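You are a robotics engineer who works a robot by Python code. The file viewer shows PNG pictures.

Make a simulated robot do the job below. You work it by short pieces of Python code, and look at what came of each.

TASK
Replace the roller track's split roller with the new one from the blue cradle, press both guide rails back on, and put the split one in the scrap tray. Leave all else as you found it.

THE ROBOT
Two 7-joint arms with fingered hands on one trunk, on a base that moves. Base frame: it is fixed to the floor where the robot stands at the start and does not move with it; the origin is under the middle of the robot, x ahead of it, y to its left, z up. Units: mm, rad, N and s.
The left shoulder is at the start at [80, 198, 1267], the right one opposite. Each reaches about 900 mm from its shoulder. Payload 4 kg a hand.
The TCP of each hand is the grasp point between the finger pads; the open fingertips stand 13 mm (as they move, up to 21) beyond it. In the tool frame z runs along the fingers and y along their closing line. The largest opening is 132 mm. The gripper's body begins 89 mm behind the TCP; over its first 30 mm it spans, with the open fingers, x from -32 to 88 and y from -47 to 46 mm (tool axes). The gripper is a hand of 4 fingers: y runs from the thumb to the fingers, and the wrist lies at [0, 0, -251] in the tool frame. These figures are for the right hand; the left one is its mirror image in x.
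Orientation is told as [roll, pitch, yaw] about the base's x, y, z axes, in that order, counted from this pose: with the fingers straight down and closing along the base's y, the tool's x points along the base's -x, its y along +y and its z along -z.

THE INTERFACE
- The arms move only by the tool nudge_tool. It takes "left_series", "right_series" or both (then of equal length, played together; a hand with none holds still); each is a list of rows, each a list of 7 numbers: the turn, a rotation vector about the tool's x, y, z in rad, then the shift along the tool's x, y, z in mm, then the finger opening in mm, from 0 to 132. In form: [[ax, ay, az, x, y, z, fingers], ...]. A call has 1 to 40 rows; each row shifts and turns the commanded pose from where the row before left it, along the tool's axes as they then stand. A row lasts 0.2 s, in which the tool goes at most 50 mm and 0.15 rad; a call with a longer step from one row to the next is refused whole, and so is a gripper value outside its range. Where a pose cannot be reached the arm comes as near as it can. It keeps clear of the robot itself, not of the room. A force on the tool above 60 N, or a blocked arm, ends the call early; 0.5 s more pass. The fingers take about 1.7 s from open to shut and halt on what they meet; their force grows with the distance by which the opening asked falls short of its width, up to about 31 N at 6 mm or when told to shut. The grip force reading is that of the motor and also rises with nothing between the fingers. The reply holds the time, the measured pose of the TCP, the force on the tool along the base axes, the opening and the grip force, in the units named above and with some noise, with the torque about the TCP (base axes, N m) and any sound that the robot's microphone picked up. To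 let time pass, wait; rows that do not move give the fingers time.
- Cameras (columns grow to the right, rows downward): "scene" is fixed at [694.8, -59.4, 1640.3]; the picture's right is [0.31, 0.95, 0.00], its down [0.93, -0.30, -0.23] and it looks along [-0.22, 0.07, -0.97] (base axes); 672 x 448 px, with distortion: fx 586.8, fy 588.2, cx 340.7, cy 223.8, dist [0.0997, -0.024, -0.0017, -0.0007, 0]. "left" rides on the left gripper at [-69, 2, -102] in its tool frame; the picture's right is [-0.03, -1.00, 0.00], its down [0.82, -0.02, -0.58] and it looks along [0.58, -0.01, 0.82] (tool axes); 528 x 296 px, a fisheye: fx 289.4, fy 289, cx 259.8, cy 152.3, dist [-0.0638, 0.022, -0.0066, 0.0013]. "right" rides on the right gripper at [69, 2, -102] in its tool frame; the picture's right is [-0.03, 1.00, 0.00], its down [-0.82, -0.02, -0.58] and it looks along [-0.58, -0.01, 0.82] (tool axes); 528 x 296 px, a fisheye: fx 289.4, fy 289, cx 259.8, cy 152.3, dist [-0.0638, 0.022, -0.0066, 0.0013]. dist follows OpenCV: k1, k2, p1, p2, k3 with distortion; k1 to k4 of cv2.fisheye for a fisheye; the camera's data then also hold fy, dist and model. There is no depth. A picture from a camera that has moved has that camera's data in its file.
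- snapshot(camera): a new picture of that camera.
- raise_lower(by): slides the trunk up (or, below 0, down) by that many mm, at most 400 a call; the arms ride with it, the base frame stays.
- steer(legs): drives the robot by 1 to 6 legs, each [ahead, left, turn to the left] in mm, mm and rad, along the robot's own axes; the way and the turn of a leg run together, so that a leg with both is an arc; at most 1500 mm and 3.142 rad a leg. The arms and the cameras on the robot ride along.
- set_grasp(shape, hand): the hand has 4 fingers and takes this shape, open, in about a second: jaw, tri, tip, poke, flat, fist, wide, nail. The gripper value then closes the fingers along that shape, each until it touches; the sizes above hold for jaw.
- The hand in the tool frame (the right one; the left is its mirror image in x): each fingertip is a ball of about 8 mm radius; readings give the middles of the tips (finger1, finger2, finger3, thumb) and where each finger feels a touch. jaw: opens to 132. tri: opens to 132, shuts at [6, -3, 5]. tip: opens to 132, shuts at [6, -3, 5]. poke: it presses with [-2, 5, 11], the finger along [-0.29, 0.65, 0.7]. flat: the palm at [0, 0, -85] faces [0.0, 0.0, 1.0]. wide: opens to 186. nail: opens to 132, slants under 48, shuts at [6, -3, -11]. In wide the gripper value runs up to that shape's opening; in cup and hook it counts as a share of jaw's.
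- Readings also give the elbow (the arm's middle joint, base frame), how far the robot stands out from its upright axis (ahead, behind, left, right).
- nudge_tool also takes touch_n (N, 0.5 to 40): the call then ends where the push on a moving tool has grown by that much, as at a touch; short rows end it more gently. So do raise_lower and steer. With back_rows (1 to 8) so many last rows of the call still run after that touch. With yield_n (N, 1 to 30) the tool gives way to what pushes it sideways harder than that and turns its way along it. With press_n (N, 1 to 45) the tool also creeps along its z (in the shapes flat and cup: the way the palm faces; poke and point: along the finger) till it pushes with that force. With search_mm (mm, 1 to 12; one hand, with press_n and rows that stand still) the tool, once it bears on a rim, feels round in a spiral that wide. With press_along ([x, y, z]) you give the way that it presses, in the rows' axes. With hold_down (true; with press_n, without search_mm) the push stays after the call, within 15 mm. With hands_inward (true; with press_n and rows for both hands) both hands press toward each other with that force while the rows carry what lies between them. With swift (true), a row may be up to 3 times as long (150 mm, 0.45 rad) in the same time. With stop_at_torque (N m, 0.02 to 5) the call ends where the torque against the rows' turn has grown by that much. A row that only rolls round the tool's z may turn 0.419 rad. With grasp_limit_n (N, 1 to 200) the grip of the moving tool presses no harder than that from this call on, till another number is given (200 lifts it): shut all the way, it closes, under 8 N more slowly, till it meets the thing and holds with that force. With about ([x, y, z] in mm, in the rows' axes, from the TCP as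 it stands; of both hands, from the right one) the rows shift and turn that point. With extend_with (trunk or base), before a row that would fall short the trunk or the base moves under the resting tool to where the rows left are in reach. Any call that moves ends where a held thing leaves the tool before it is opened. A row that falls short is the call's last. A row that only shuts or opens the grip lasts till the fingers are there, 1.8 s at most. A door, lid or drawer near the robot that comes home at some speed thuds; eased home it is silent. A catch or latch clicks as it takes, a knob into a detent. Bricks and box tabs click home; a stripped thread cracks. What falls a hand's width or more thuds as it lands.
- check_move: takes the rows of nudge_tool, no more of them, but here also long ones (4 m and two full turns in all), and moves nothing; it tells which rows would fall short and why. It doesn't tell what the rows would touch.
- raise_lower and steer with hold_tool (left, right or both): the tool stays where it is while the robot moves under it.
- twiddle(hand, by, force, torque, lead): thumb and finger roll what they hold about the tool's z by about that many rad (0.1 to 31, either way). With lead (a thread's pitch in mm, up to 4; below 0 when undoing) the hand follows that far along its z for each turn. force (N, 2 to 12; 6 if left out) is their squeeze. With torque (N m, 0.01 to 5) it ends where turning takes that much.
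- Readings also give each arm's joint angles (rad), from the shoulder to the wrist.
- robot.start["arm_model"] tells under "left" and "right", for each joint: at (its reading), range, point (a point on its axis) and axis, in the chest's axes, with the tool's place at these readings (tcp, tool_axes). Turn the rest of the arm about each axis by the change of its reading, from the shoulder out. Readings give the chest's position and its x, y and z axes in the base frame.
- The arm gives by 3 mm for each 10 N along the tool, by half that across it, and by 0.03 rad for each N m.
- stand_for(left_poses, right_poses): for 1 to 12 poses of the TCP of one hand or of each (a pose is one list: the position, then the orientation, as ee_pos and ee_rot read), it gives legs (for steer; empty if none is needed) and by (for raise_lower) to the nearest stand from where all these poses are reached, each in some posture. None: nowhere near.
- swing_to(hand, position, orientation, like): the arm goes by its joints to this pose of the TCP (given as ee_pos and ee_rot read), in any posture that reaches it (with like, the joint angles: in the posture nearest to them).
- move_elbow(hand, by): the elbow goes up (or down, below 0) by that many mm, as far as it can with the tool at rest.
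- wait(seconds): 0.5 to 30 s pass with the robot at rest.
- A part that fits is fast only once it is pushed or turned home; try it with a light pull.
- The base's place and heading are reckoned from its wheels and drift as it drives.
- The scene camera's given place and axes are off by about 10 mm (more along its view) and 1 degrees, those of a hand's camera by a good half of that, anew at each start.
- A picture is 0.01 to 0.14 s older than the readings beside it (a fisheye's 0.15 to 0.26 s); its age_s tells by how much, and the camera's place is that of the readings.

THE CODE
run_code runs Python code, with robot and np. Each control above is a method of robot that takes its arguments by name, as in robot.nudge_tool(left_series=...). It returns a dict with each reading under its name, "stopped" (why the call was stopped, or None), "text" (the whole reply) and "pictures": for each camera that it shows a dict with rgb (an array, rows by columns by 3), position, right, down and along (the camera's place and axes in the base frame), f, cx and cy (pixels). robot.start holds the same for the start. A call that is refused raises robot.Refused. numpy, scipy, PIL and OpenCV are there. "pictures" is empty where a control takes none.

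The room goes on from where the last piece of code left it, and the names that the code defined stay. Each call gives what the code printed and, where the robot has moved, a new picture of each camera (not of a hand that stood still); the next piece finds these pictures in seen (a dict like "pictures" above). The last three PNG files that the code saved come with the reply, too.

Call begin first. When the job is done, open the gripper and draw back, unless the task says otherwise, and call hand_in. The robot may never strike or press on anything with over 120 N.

Request:
begin()

```text
The code runs in /workdir/runs/start0.
time: 0.0
left_ee_pos: [368.6, 123.8, 920.1]
left_ee_rot: [0.001, 0.0, 0.002]
left_wrist_force: [-0.3, -0.6, -0.4]
left_ft_torque: [0.02, 0.01, 0.02]
left_grip_width: 131.9
left_grip_force: 0.1
left_shape: jaw
left_fingertips: [[-17.3, 74.0, 5.8], [17.6, 73.9, 5.0], [17.8, -74.4, 5.4], [-18.0, -74.2, 5.2]]
left_joint angles: [-0.251, -0.909, 1.66, 1.293, 1.904, 2.8, -2.559]
left_elbow: [86.9, 197.7, 1065.7]
right_ee_pos: [429.7, -164.3, 920.5]
right_ee_rot: [-0.001, -0.001, 0.001]
right_wrist_force: [0.5, -0.7, 0.1]
right_ft_torque: [0.0, -0.03, 0.0]
right_grip_width: 131.8
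right_grip_force: 0.1
right_shape: jaw
right_fingertips: [[18.5, 73.7, 4.9], [-18.2, 73.0, 5.5], [-17.8, -73.7, 5.5], [18.0, -74.0, 5.1]]
right_joint angles: [-0.094, -0.602, 1.559, 1.105, 1.847, 2.861, 0.37]
right_elbow: [146.0, -192.2, 1061.4]
trunk travel left (down, up): [-676.0, 164.0]
robot x, y, heading: [-1.7, -1.0, 0.002]
stands out: [486.0, 275.0, 296.0, 275.0]
chest position: [1.5, 0.1, 1265.6]
chest axes: [[1.0, 0.0, -0.0011], [0.0, 1.0, 0.0], [0.0011, 0.0, 1.0]]
at 0 s; pictures: scene, right, left
```

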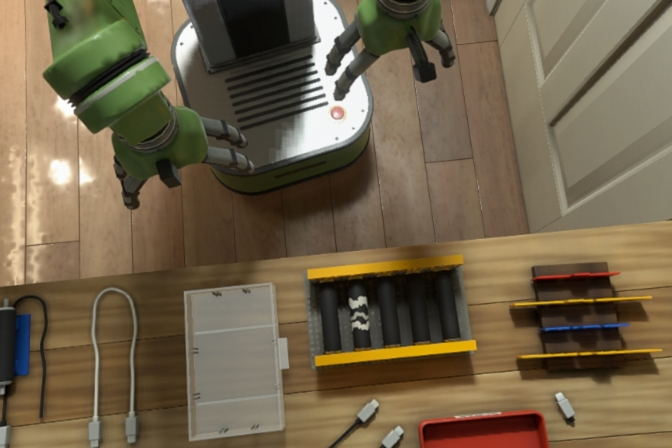

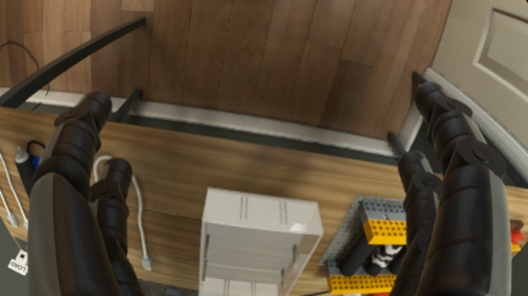

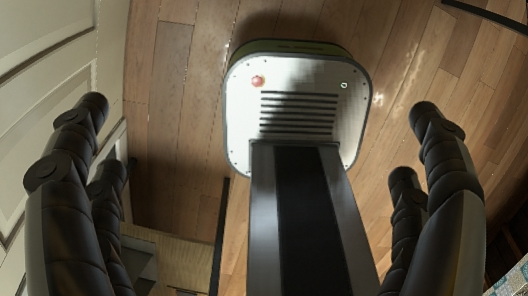

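```python
import cv2, json
from PIL import Image
S=robot.start
print(S.keys())
for k,v in S['pictures'].items():
    print(k,{a:(b if a!='rgb' else b.shape) for a,b in v.items()})
print(S['arm_model'])
def save(rgb,name,box=None,s=3):
    im=Image.fromarray(rgb)
    if box: im=im.crop(box)
    im=im.resize((int(im.width*s),int(im.height*s)),Image.BICUBIC)
    im.save(name)
save(S['pictures']['scene']['rgb'],'a.png',None,2)
save(S['pictures']['scene']['rgb'],'b.png',(290,235,500,385),6)
save(S['pictures']['right']['rgb'],'c.png',None,3)
```

```text
dict_keys(['stopped', 'text', 'time', 'left_ee_pos', 'left_ee_rot', 'left_wrist_force', 'left_ft_torque', 'left_grip_width', 'left_grip_force', 'left_shape', 'left_fingertips', 'left_joint angles', 'left_elbow', 'right_ee_pos', 'right_ee_rot', 'right_wrist_force', 'right_ft_torque', 'right_grip_width', 'right_grip_force', 'right_shape', 'right_fingertips', 'right_joint angles', 'right_elbow', 'trunk travel left (down, up)', 'robot x, y, heading', 'stands out', 'chest position', 'chest axes', 'pictures', 'arm_model'])
scene {'position': array([ 694.8,  -59.4, 1640.3]), 'right': array([0.3078, 0.9515, 0.    ]), 'down': array([ 0.9255, -0.2994, -0.2321]), 'along': array([-0.2208,  0.0714, -0.9727]), 'f': 586.8, 'cx': 340.7, 'cy': 223.8, 'fy': 588.2, 'dist': array([ 0.0997, -0.024 , -0.0017, -0.0007,  0.    ]), 'model': 'radial', 'age_s': 0.081, 'rgb': (448, 672, 3)}
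right {'position': array([ 361.5, -162.9, 1023.3]), 'right': array([ 0.0241,  0.9997, -0.0016]), 'down': array([ 0.8162, -0.0187,  0.5774]), 'along': array([ 0.5772, -0.0152, -0.8165]), 'f': 289.4, 'cx': 259.8, 'cy': 152.3, 'fy': 289.0, 'dist': array([-0.0638,  0.022 , -0.0066,  0.0013]), 'model': 'fisheye', 'age_s': 0.202, 'rgb': (296, 528, 3)}
left {'position': array([ 436.5,  125.8, 1023.2]), 'right': array([ 0.0257, -0.9997,  0.0014]), 'down': array([-0.8158, -0.0202,  0.578 ]), 'along': array([-0.5778, -0.016 , -0.8161]), 'f': 289.4, 'cx': 259.8, 'cy': 152.3, 'fy': 289.0, 'dist': array([-0.0638,  0.022 , -0.0066,  0.0013]), 'model': 'fisheye', 'age_s': 0.164, 'rgb': (296, 528, 3)}
{'left': {'at': [-0.25063, -0.90879, 1.66016, 1.29381, 1.90398, 2.79916, -2.55795], 'range': [[-1.8675, 1.8675], [-1.15192, 2.16421], [-0.45379, 1.65806], [0.03491, 2.56563], [-2.86234, 2.86234], [-2.86234, 2.86234], [-3.00197, 3.00197]], 'point': [[78.4, 197.6, 100.3], [78.5, 197.6, 0.2], [-49.7, 230.4, -103.2], [87.0, 195.5, -201.1], [187.1, 169.9, -188.5], [365.8, 124.1, -93.5], [365.9, 124.1, -163.5]], 'axis': [[-0.0011, 0.0, 1.0], [-0.2479, -0.9688, -0.0002], [-0.2479, -0.9688, -0.0002], [-0.2479, -0.9688, -0.0002], [-0.8613, 0.2206, -0.4577], [-0.7234, 0.4774, 0.4987], [-0.0017, 0.0006, 1.0]], 'slides': [False, False, False, False, False, False, False], 'tcp': [366.2, 124.0, -344.9], 'tool_axes': [[-1.0, -0.0001, -0.0017], [-0.0001, 1.0, -0.0005], [0.0017, -0.0006, -1.0]]}, 'right': {'at': [-0.0946, -0.60196, 1.55788, 1.10444, 1.84708, 2.8599, 0.37071], 'range': [[-1.8675, 1.8675], [-1.15192, 2.16421], [-0.45379, 1.65806], [0.03491, 2.56563], [-2.86234, 2.86234], [-2.86234, 2.86234], [-3.00197, 3.00197]], 'point': [[78.4, -197.5, 100.3], [78.5, -197.5, 0.2], [-16.0, -206.4, -138.3],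 [141.4, -191.5, -205.5], [244.0, -181.8, -191.3], [426.2, -164.5, -93.5], [426.3, -164.5, -163.5]], 'axis': [[0.0011, 0.0, -1.0], [0.0944, -0.9955, 0.0002], [0.0944, -0.9955, 0.0002], [0.0944, -0.9955, 0.0002], [0.878, 0.0833, 0.4714], [0.8078, 0.3137, -0.499], [0.0015, 0.0, -1.0]], 'slides': [False, False, False, False, False, False, False], 'tcp': [426.6, -164.5, -344.8], 'tool_axes': [[-1.0, 0.0001, -0.0015], [0.0001, 1.0, 0.0], [0.0015, 0.0, -1.0]]}}
at 0 s; pictures: a.png, b.png, c.png
```

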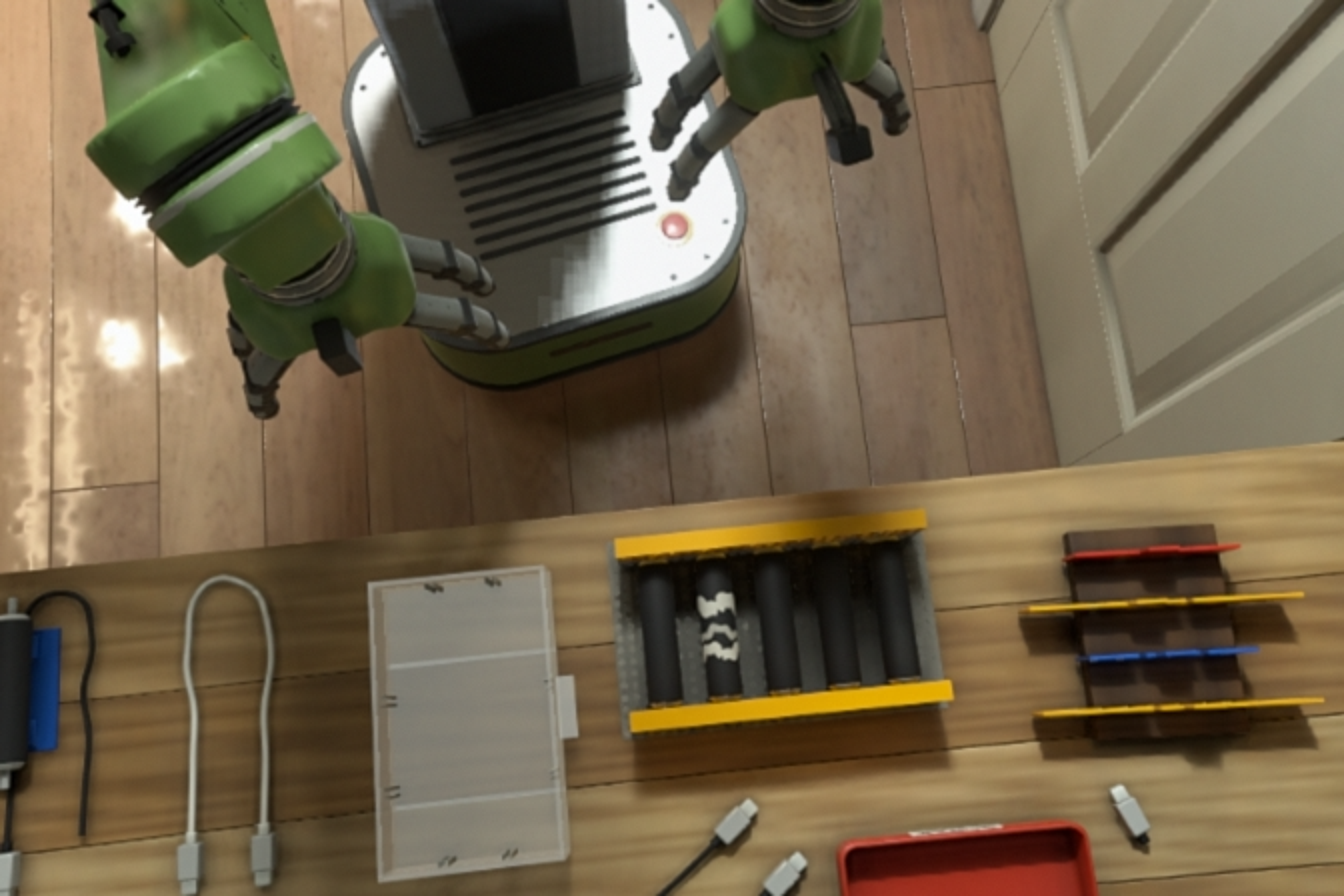

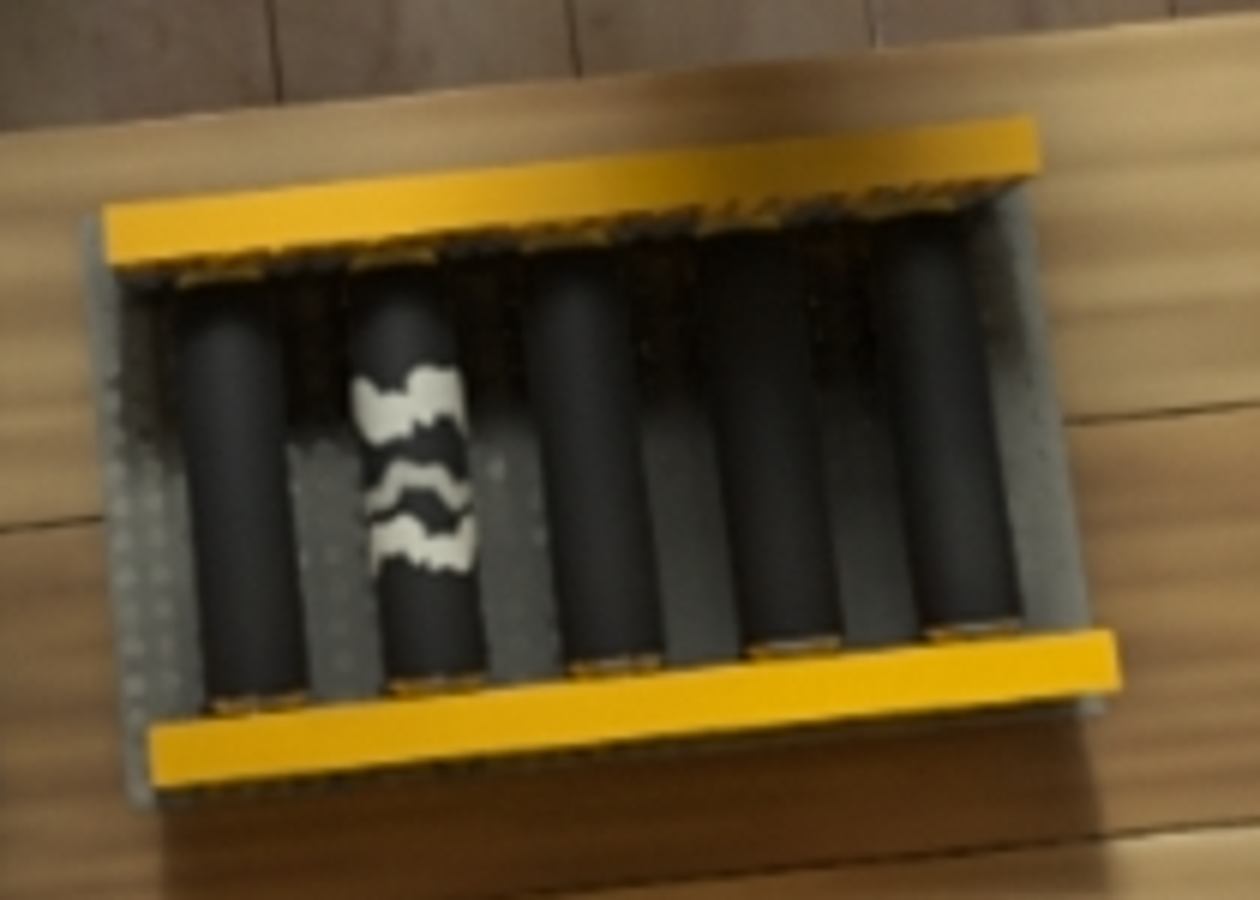

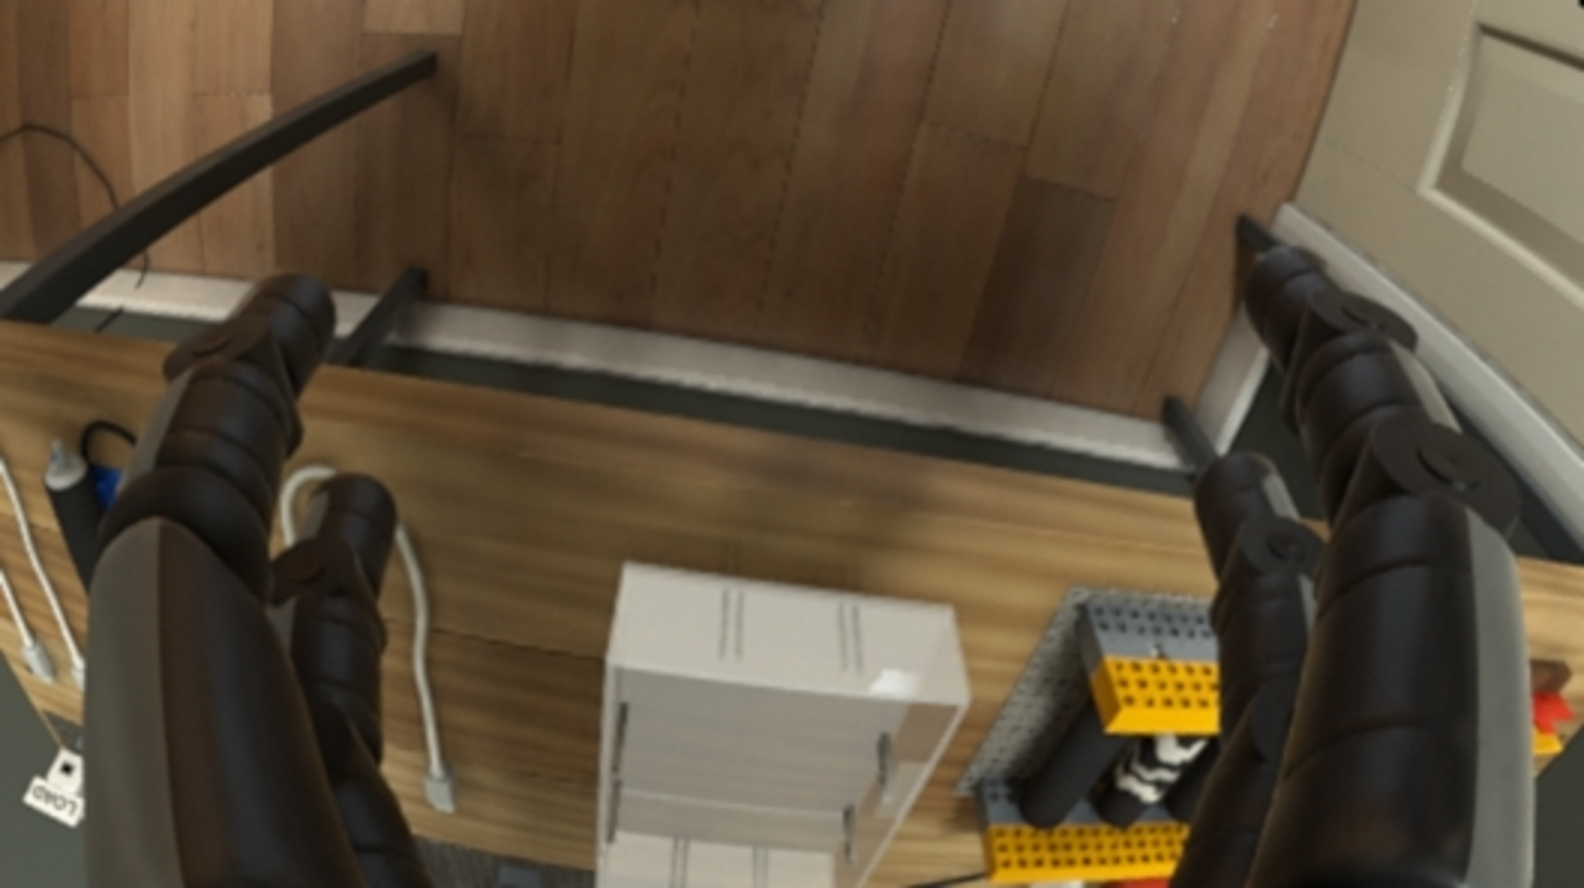

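```python
import numpy as np, cv2, time
from scipy.spatial.transform import Rotation as Rot
from PIL import Image, ImageDraw
np.set_printoptions(precision=1,suppress=True,linewidth=150)
def Kmat(p): return np.array([[p['f'],0,p['cx']],[0,p['fy'],p['cy']],[0,0,1.]])
def camR(p):
    M=np.stack([p['right'],p['down'],p['along']],1)
    u,s,vt=np.linalg.svd(M); return u@vt
def ray(p,uv):
    pt=np.array(uv,float).reshape(-1,1,2)
    if p['model']=='fisheye':
        n=cv2.fisheye.undistortPoints(pt,Kmat(p),np.array(p['dist'],float))
    else:
        n=cv2.undistortPoints(pt,Kmat(p),np.array(p['dist'],float))
    n=n.reshape(-1,2); d=np.c_[n,np.ones(len(n))]@camR(p).T
    d/=np.linalg.norm(d,axis=1,keepdims=True)
    return d if len(d)>1 else d[0]
def proj(p,X):
    X=np.array(X,float).reshape(-1,3); c=(X-p['position'])@camR(p)
    if p['model']=='fisheye':
        r=np.hypot(c[:,0],c[:,1]); th=np.arctan2(r,c[:,2]); k=p['dist']
        td=th*(1+k[0]*th**2+k[1]*th**4+k[2]*th**6+k[3]*th**8)
        s=td/np.maximum(r,1e-9)
        uv=np.c_[p['f']*c[:,0]*s+p['cx'],p['fy']*c[:,1]*s+p['cy']]
    else:
        uv,_=cv2.projectPoints(c.reshape(-1,1,3),np.zeros(3),np.zeros(3),Kmat(p),np.array(p['dist'],float)); uv=uv.reshape(-1,2)
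    return uv if len(uv)>1 else uv[0]
def onz(p,uv,z):
    d=np.atleast_2d(ray(p,uv)); t=(z-p['position'][2])/d[:,2]
    X=p['position']+d*t[:,None]
    return X if len(X)>1 else X[0]
def tri(obs):
    A=np.zeros((3,3));b=np.zeros(3)
    for p,uv in obs:
        d=ray(p,uv);M=np.eye(3)-np.outer(d,d);A+=M;b+=M@p['position']
    X=np.linalg.solve(A,b)
    return X,[np.round(proj(p,X)-uv,1) for p,uv in obs]
sc=S['pictures']['scene'];rc=S['pictures']['right']
# box top near-left corner, near right; rail corners
print(tri([(sc,(368/2,583/2)),(rc,(607/3,661/3))]))
print(tri([(sc,(543/2,566/2)),(rc,(968/3,697/3))]))
print(tri([(sc,(290+104/6,235+208/6)),(rc,(1120/3,707/3))]))
print(tri([(sc,(290+108/6,235+268/6)),(rc,(1106/3,733/3))]))
print(tri([(sc,(263/2,885/2)),(rc,(442/3,810/3))]))
print(tri([(sc,(290+130/6,235+805/6)),(rc,(955/3,793/3))]))
```

```text
(array([ 543. , -221. ,  865.3]), [array([ 3.9, -0.7]), array([-5.7,  0.5])])
(array([ 566.1, -112.9,  862. ]), [array([ 1.1, -0.7]), array([-1.9,  0.5])])
(array([565.7, -63.8, 871. ]), [array([ 0.1, -0.1]), array([-0.2,  0.1])])
(array([578.4, -66.1, 871.6]), [array([ 0.6, -0.5]), array([-1. ,  0.3])])
(array([ 702.9, -337.6,  827.6]), [array([ 4.4, -0.4]), array([-3.5,  0.1])])
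(array([687.6, -96.1, 821.3]), [array([ 1.5, -0.9]), array([-1.7,  0.4])])
at 0 s; pictures: none, as the robot has not moved
```

```python
def ortho(p,z,xr,yr,res=1.0,name=None,grid=50,R=None,O=None):
    # image: right = -y , up = +x  (as seen by the robot)
    xs=np.arange(xr[1],xr[0],-res); ys=np.arange(yr[1],yr[0],-res)
    YY,XX=np.meshgrid(ys,xs)
    P=np.c_[XX.ravel(),YY.ravel(),np.full(XX.size,z)]
    if R is not None: P=P@R.T+O
    uv=proj(p,P).astype(np.float32)
    im=cv2.remap(p['rgb'],uv[:,0].reshape(XX.shape),uv[:,1].reshape(XX.shape),cv2.INTER_CUBIC)
    im=Image.fromarray(im);d=ImageDraw.Draw(im)
    if grid:
        for x in np.arange(np.ceil(xr[0]/grid)*grid,xr[1],grid):
            r=(xr[1]-x)/res
            d.text((2,r),f'{x:.0f}',fill=(0,255,255))
            for y in np.arange(np.ceil(yr[0]/grid)*grid,yr[1],grid):
                c=(yr[1]-y)/res
                d.line([c-3,r,c+3,r],fill=(0,255,255));d.line([c,r-3,c,r+3],fill=(0,255,255))
        for y in np.arange(np.ceil(yr[0]/grid)*grid,yr[1],grid):
            d.text(((yr[1]-y)/res,2),f'{y:.0f}',fill=(0,255,255))
    if name: im.save(name)
    return im
ortho(sc,815,(350,1000),(-650,520),0.8,'a.png')
ortho(sc,870,(500,800),(-150,220),0.3,'b.png',grid=20)
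```

```text
at 0 s; pictures: a.png, b.png
```

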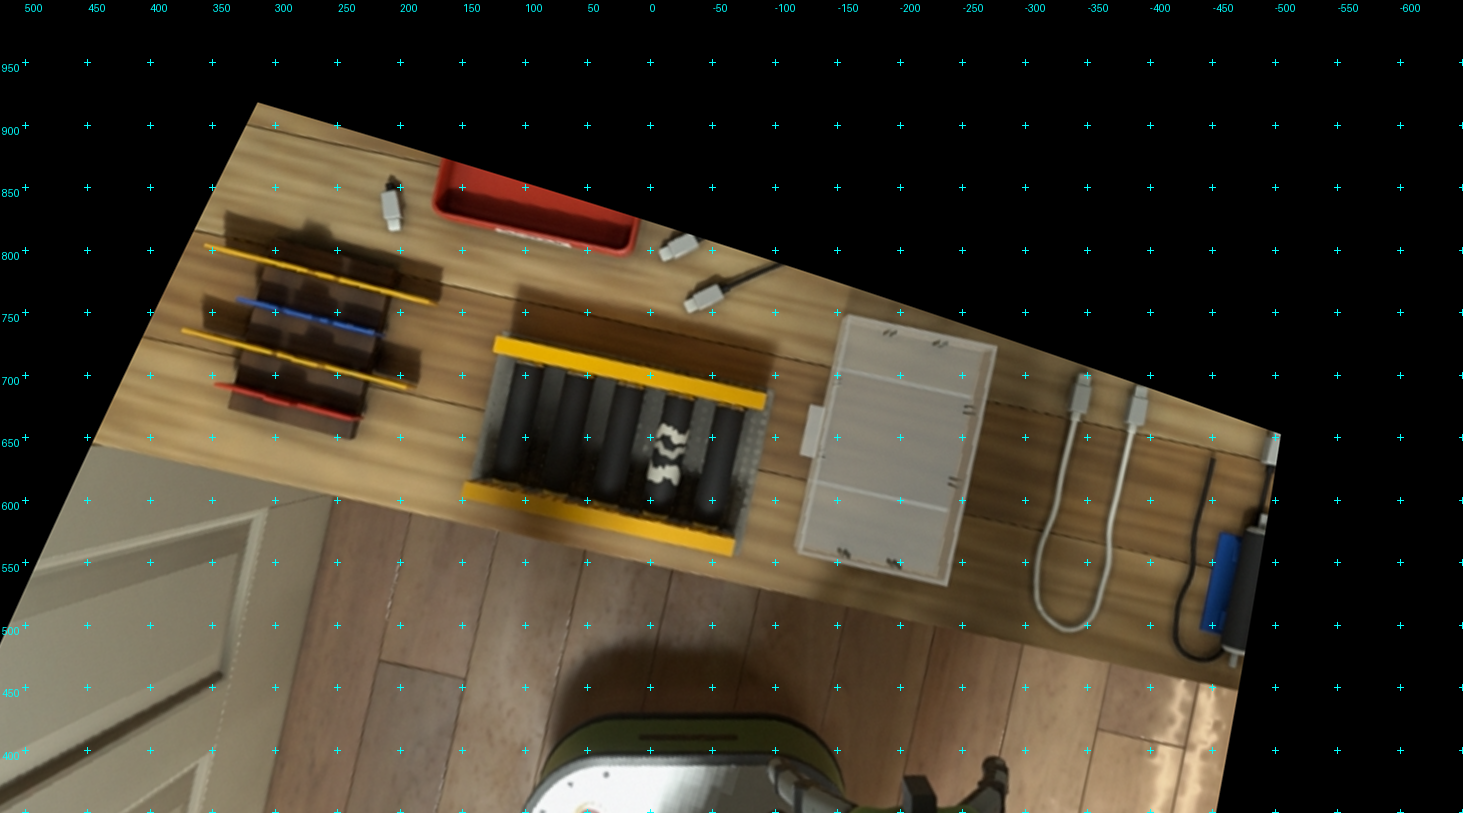

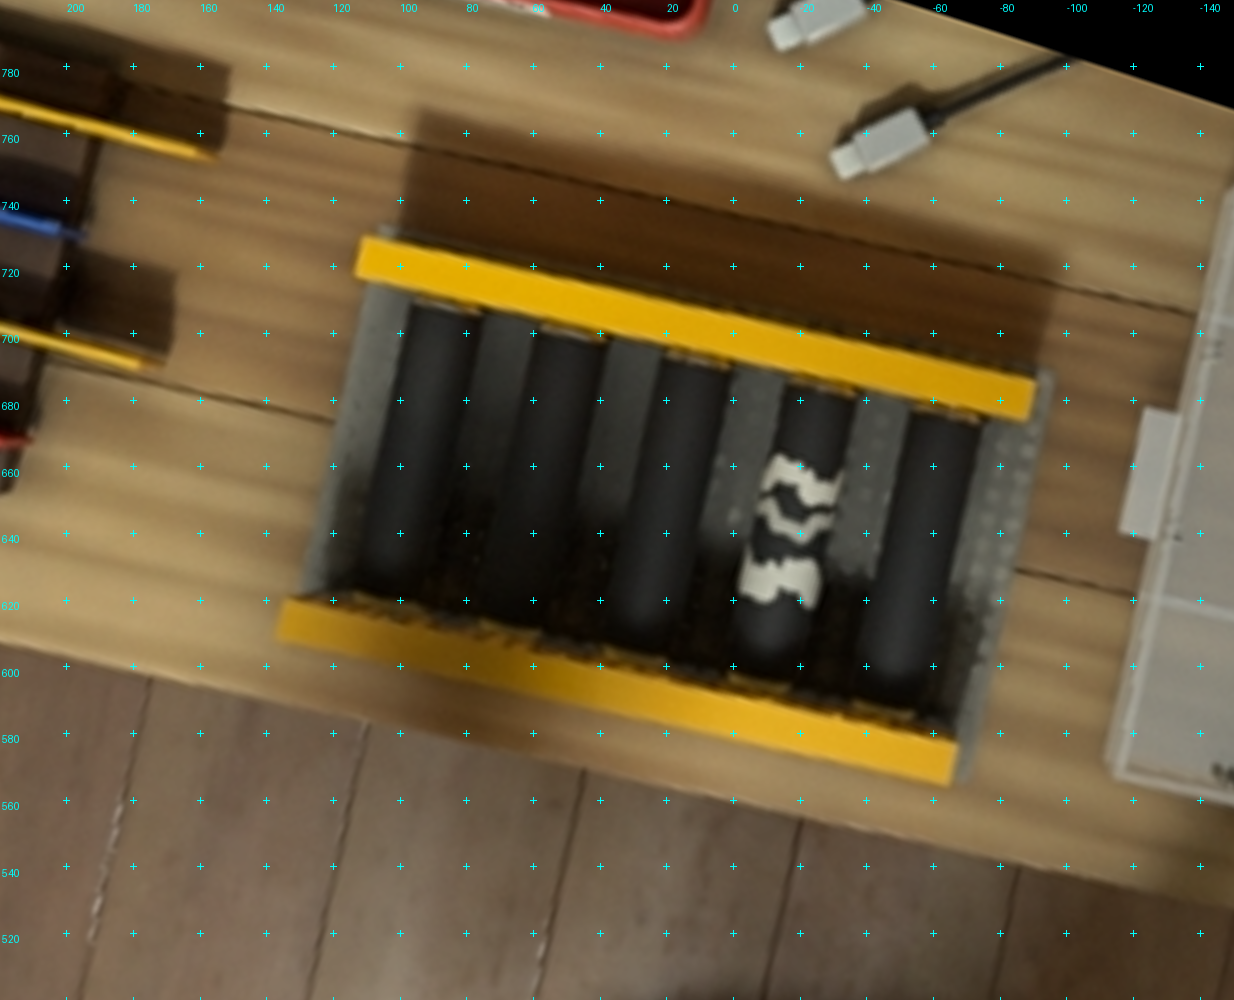

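```python
R0=np.diag([-1.,1,-1])
def RofE(e): return Rot.from_euler('xyz',e).as_matrix()@R0
def EofR(R): return Rot.from_matrix(R@R0.T).as_euler('xyz')
ST={'last':S}
GR={'left':132.,'right':132.}
LOG=[]
def upd(r):
    ST['last']=r; LOG.append(r['text']); return r
def pose(h):
    r=ST['last']; return np.array(r[h+'_ee_pos'],float),RofE(r[h+'_ee_rot'])
def rows_between(p0,Ra,p1,Rb,g,step=40,astep=0.12,n=None):
    rv=Rot.from_matrix(Ra.T@Rb).as_rotvec()
    if n is None: n=int(max(1,np.ceil(np.linalg.norm(p1-p0)/step),np.ceil(np.linalg.norm(rv)/astep)))
    rows=[];R=Ra.copy()
    for i in range(n):
        d=R.T@((p1-p0)/n)
        rows.append([*(rv/n),*d,float(g)])
        R=R@Rot.from_rotvec(rv/n).as_matrix()
    return [[float(x) for x in r] for r in rows]
def brief(r,hs=('left','right')):
    if r.get('stopped'): print('STOPPED:',r['stopped'])
    for h in hs:
        print(h,'pos',np.array(r[h+'_ee_pos']),'rot',[round(x,3) for x in r[h+'_ee_rot']],'F',r[h+'_wrist_force'],'T',r[h+'_ft_torque'],'w',r[h+'_grip_width'],'gf',r[h+'_grip_force'])
    known=('time','left_','right_','trunk','robot x','stands','chest')
    for l in r['text'].split('\n'):
        if not l.startswith(known) or 'touch' in l: print('   >',l)
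def path_rows(h,wps,g=None,step=40,astep=0.12):
    p,R=pose(h); g=GR[h] if g is None else g; rows=[]
    for w in wps:
        p1=p if w[0] is None else np.array(w[0],float)
        R1=R if w[1] is None else (RofE(w[1]) if np.ndim(w[1])==1 else w[1])
        rows+=rows_between(p,R,p1,R1,g,step,astep); p,R=p1,R1
    return rows
def go(h,pos=None,rot=None,g=None,step=40,astep=0.12,via=(),quiet=False,**kw):
    if g is not None: GR[h]=g
    rows=path_rows(h,list(via)+[(pos,rot)],None,step,astep)
    for i in range(0,len(rows),40):
        r=upd(getattr(robot,'nudge_tool')(**{h+'_series':rows[i:i+40]},**kw))
        if r['stopped']: break
    if not quiet: brief(r,(h,))
    return r
def chk(h,wps):
    rows=path_rows(h,wps,None,100,0.3)
    r=robot.check_move(**{h+'_series':rows}); print(r['text']); return r
r=upd(robot.raise_lower(by=100)); brief(r)
chk('right',[([560,-380,1020],[0,0,-0.2])])
chk('right',[([700,-50,1020],[0,0,-0.2])])
for h,ps in (('right',[[530,-475,840,0,0,-0.2],[640,-20,850,0,0,-0.2],[700,20,860,0,0,-0.2]]),):
    print(robot.stand_for(right_poses=ps,left_poses=[[700,20,860,0,0,-0.2],[590,30,860,0,0,-0.2],[860,90,860,0,0,-0.2]])['text'])
```

```text
left pos [ 369.4  123.7 1020.1] rot [0.001, 0.002, 0.002] F [0.0, 0.2, -0.3] T [0.02, -0.01, 0.01] w 131.9 gf 0.1
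right pos [ 428.9 -165.5 1019.9] rot [-0.001, 0.001, 0.001] F [-0.1, 0.3, 0.2] T [0.01, 0.01, 0.01] w 131.8 gf 0.0
every row is in reach
right fingertips at the last pose, as now bent (base frame): [[556.0, -303.0, 1016.0], [591.0, -310.0, 1016.0], [561.0, -455.0, 1016.0], [526.0, -448.0, 1016.0]]
every row is in reach
right fingertips at the last pose, as now bent (base frame): [[696.0, 27.0, 1017.0], [731.0, 20.0, 1017.0], [702.0, -125.0, 1017.0], [666.0, -118.0, 1017.0]]
legs: [[300.0, 0.0, 0.0]]
by: -100.0
at 2 s; pictures: scene, right, left
```

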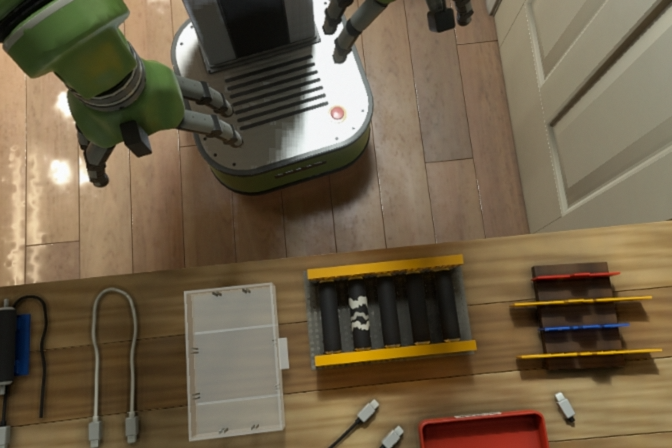

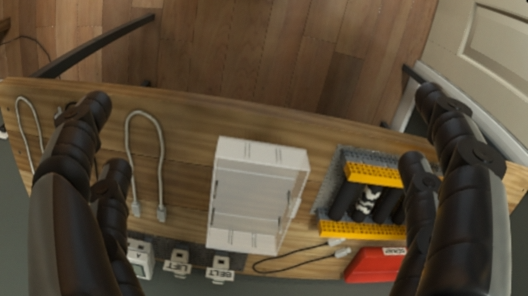

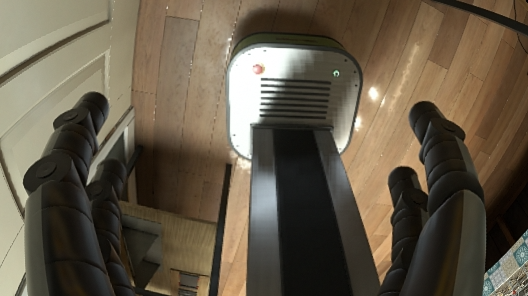

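```python
PICS={}
def snap(h,key=None,name='a.png',s=2.5,flip=None,box=None):
    r=robot.snapshot(camera=h); p=r['pictures'][h]
    if key: PICS[key]=p
    if name:
        im=Image.fromarray(p['rgb'])
        if box: im=im.crop(box)
        im=im.resize((int(im.width*s),int(im.height*s)),Image.BICUBIC)
        if flip: im=im.rotate(180)
        im.save(name)
    return p
PICS['sc0']=sc
r=go('right',[480,-440,1000],[0,0,-0.2])
robot.wait(seconds=0.5)
p=snap('right','cr1',flip=True,s=3)
```

```text
right pos [ 478.4 -440.3 1000.1] rot [0.0, 0.005, -0.198] F [0.1, 0.2, -0.9] T [-0.02, -0.04, -0.01] w 131.8 gf 0.0
   > right joints allow a turn about the tool's z of: [2.967, -3.491]
at 5 s; pictures: scene, right, a.png
```

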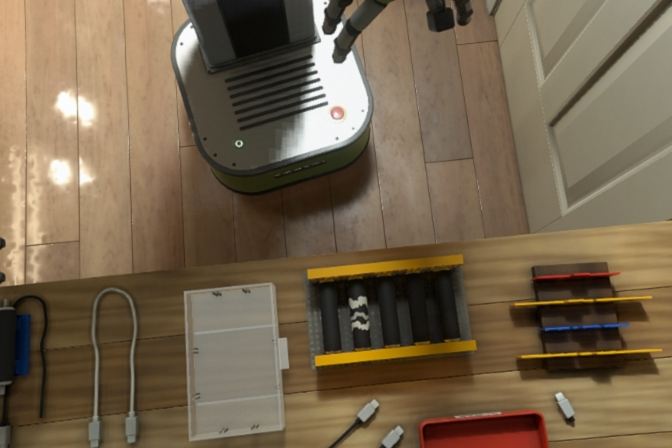

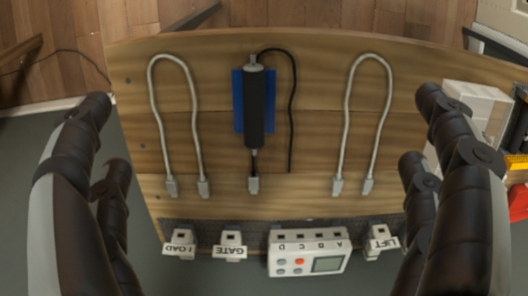

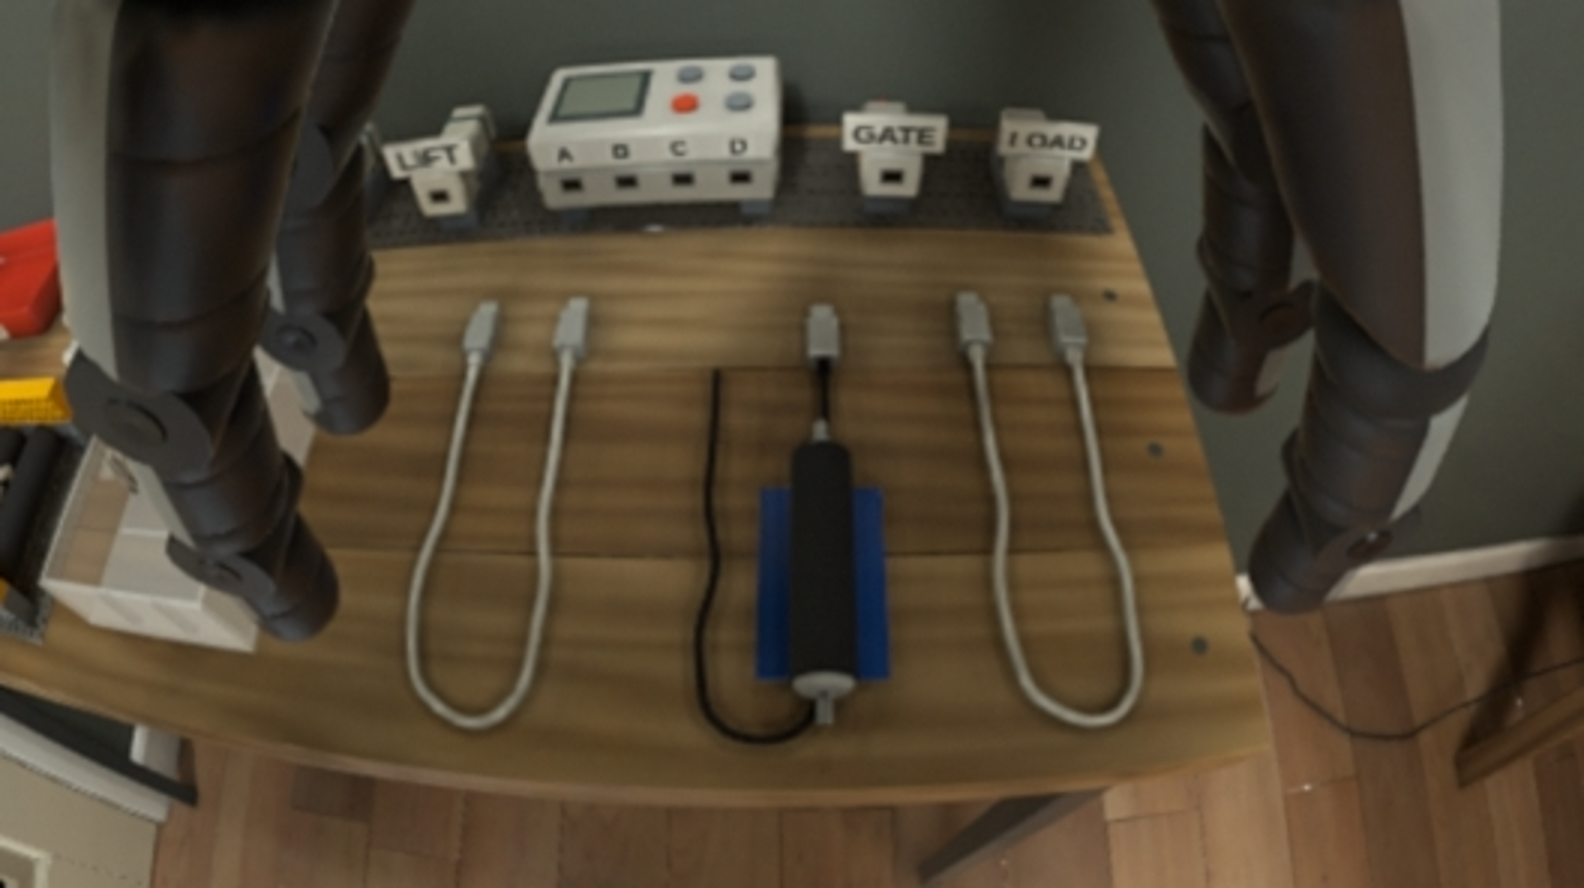

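```python
TH=-0.205
U=np.array([np.cos(TH),np.sin(TH),0]);V=np.array([-np.sin(TH),np.cos(TH),0]);Z=np.array([0,0,1.])
for uv in [(497,40),(530,232),(488,12)]:
    X=onz(sc,uv,0);print('door',X,X@U,X@V)
for uv in [(1,287),(300,257),(670,221)]:
    X=onz(sc,uv,810);print('edge',X,X@U,X@V)
r=go('right',[540,-20,1010],[0,0,TH])
robot.wait(seconds=0.5)
p=snap('right','tr1',flip=True,s=3)
```

```text
door [-77.5 691.9   0. ] -216.72711478903074 661.6167728333245
door [510.8 564.8   0. ] 385.1170136467176 656.9053805177952
door [-174.1  698.9    0. ] -312.6920237065656 648.8371008666579
edge [ 447.7 -471.   810. ] 534.2568774866381 -370.03216202977916
edge [534.8 -69.  810. ] 537.6768341691087 41.30466117649736
edge [646.6 447.1 810. ] 542.0659400388 569.3827625074696
right pos [ 542.1  -17.2 1010.7] rot [-0.002, -0.006, -0.214] F [-0.2, 0.4, -0.2] T [-0.02, -0.05, -0.01] w 131.8 gf 0.0
   > right joints allow a turn about the tool's z of: [2.094, -4.363]
at 8 s; pictures: scene, right, a.png
```

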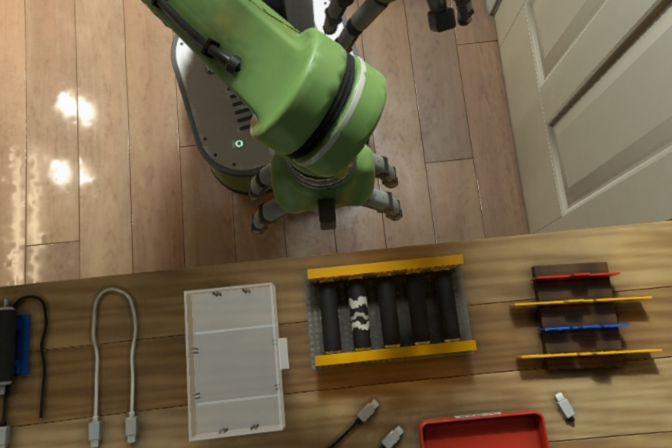

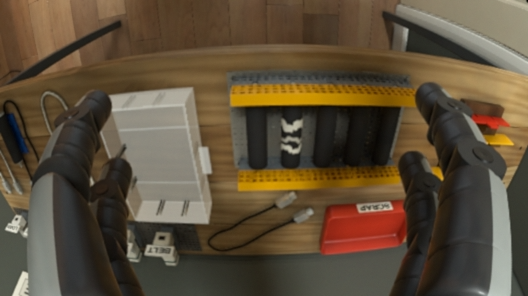

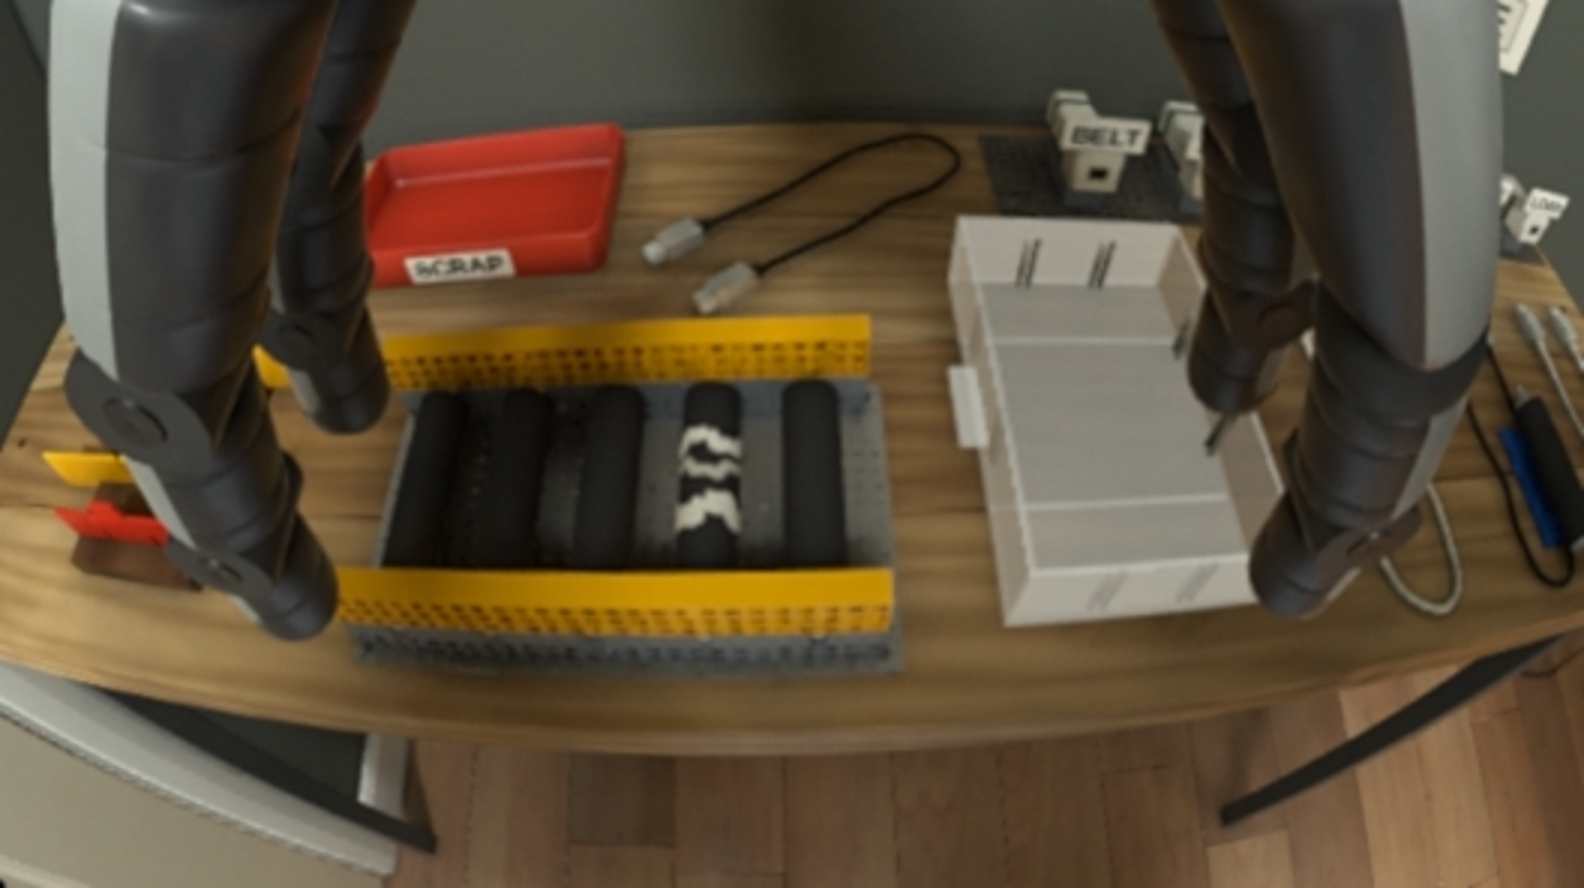

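```python
r=go('right',[450,-170,1020],[0,0,0])
r=upd(robot.steer(legs=[[194,94,0],[0,0,-0.207]])); brief(r); print(r['robot x, y, heading'],r['chest position'])
```

```text
right pos [ 450.6 -170.5 1021. ] rot [0.003, 0.0, 0.003] F [0.5, 0.2, 0.3] T [-0.03, 0.0, 0.0] w 131.8 gf 0.2
   > right joints allow a turn about the tool's z of: [2.618, -3.491]
left pos [ 580.4  137.2 1019.3] rot [0.001, 0.003, -0.213] F [0.0, 0.7, 0.5] T [-0.01, -0.03, 0.0] w 131.9 gf 0.0
right pos [ 599.1 -167.8 1021.4] rot [0.002, 0.004, -0.209] F [-0.1, -0.4, -0.1] T [0.02, 0.01, 0.04] w 131.8 gf 0.1
[194.4, 91.9, -0.215] [196.0, 93.3, 1379.6]
at 13 s; pictures: scene, right, left
```

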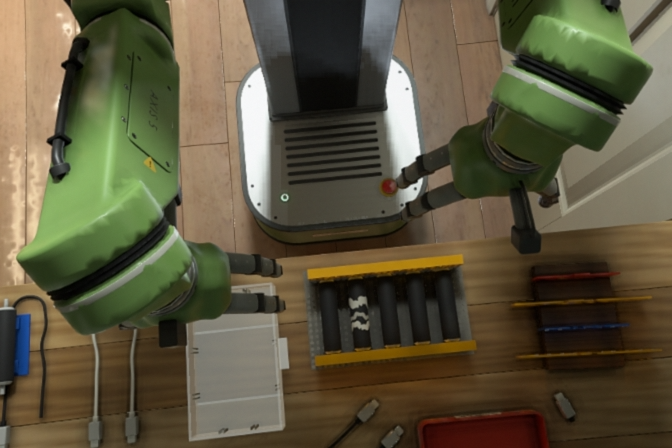

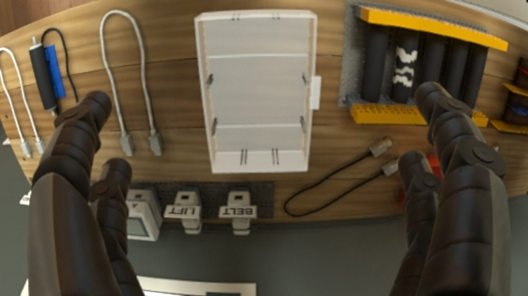

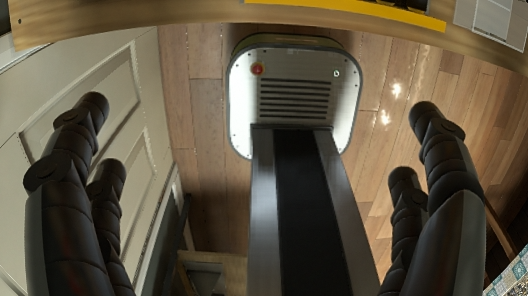

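```python
def W(u,v,z): return u*U+v*V+z*Z
def uvz(X): X=np.array(X); return np.stack([X@U,X@V,X@Z],-1)
def Rt(yaw=0,pitch=0,roll=0):
    # tool orientation: roll about table u, pitch about table v applied after own yaw
    return Rot.from_euler('z',TH).as_matrix()@Rot.from_euler('xy',[roll,pitch]).as_matrix()@Rot.from_euler('z',yaw).as_matrix()@R0
print(uvz(pose('right')[0]),uvz(pose('left')[0]))
chk('right',[(W(720,-200,1050),Rt(0,-0.7))])
r=go('right',W(720,-200,1050),Rt(0,-0.7))
robot.wait(seconds=0.5)
p=snap('right','wall',flip=True,s=3)
```

```text
[ 620.7  -42.3 1021.4] [ 540.3  252.5 1019.3]
every row is in reach
right fingertips at the last pose, as now bent (base frame): [[668.0, -268.0, 1034.0], [695.0, -274.0, 1058.0], [665.0, -419.0, 1058.0], [638.0, -413.0, 1034.0]]
right pos [ 663.5 -343.2 1049.6] rot [-0.002, -0.702, -0.207] F [0.2, -0.6, 0.2] T [0.02, 0.0, 0.02] w 131.8 gf 0.0
   > right joints allow a turn about the tool's z of: [2.269, -3.665]
at 16 s; pictures: scene, right, a.png
```

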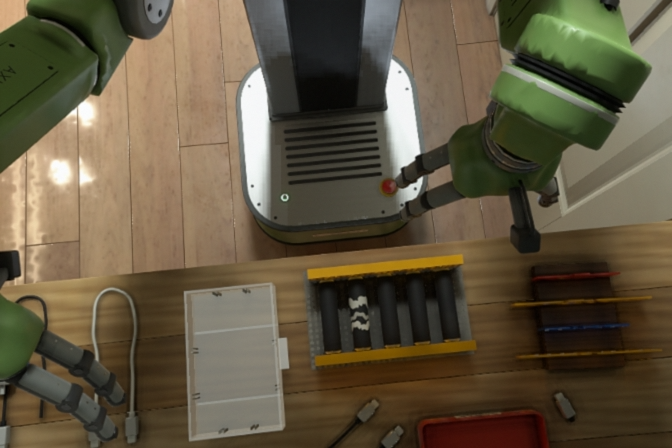

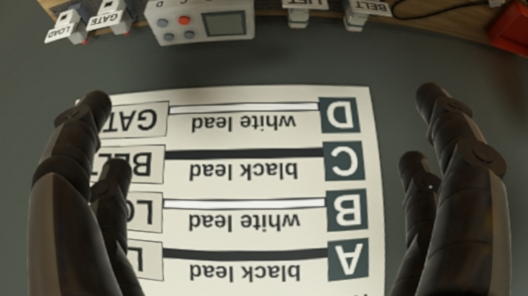

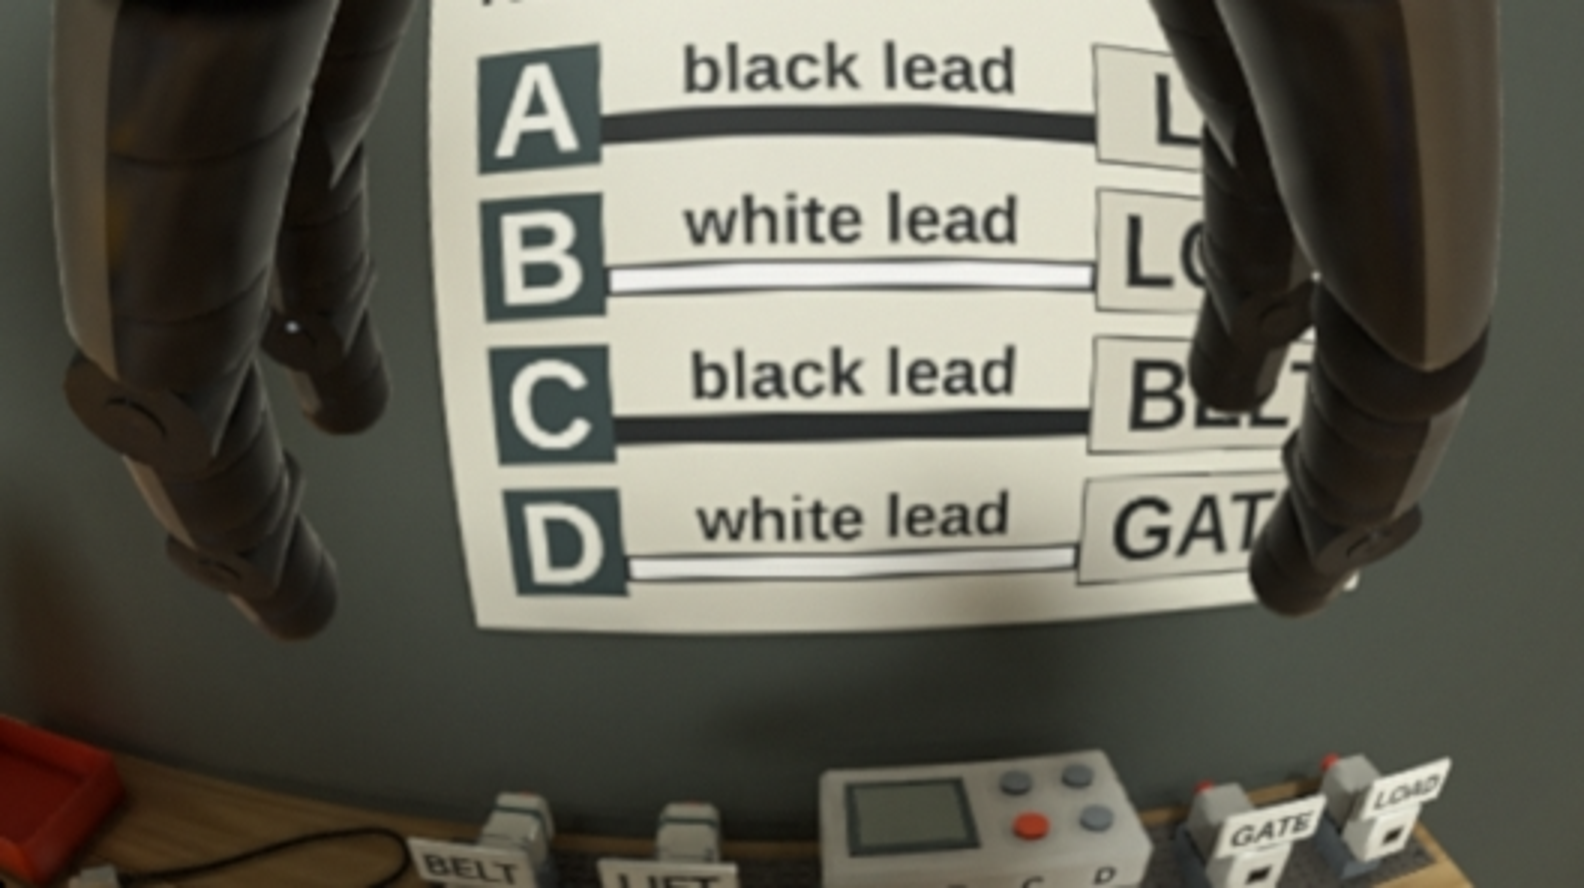

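```python
r=go('left',W(500,400,1020),Rt())
r=go('right',W(540,110,980),Rt(0,0),via=[(W(600,-100,1040),Rt(0,-0.2))])
r=go('right',W(520,120,880),Rt(0,-0.45))
robot.wait(seconds=0.5)
p=snap('right','t_front',flip=True,s=3)
r=go('right',W(610,120,910),Rt(0,0),via=[(W(530,120,930),Rt(0,-0.3))])
robot.wait(seconds=0.5)
p=snap('right','t_top','b.png',flip=True,s=3)
```

```text
left pos [ 573.1  241.9 1018.7] rot [0.001, 0.003, -0.212] F [-0.2, -0.9, -0.7] T [0.06, -0.03, -0.04] w 131.9 gf 0.0
   > left hand out of reach, approached as far as the arm can: row 3 (row 3: the arm would meet the robot's body; short by 11.0 mm and 0.0 rad)
   > left joints allow a turn about the tool's z of: [0.175, -5.934]
right pos [549.   -2.  981.2] rot [0.002, 0.0, -0.2] F [-0.6, 0.5, 0.3] T [0.01, -0.02, -0.02] w 131.8 gf 0.2
   > right joints allow a turn about the tool's z of: [2.094, -4.189]
right pos [535.   11.4 877.3] rot [-0.001, -0.452, -0.211] F [-0.6, 0.2, 0.3] T [-0.02, 0.04, -0.01] w 131.8 gf 0.0
   > right joints allow a turn about the tool's z of: [1.222, -5.061]
right pos [623.4  -5.8 910.7] rot [-0.002, 0.008, -0.198] F [-0.1, 0.2, 0.4] T [0.01, 0.0, 0.02] w 131.8 gf 0.1
   > right joints allow a turn about the tool's z of: [2.094, -4.363]
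at 25 s; pictures: scene, right, left, a.png, b.png
```

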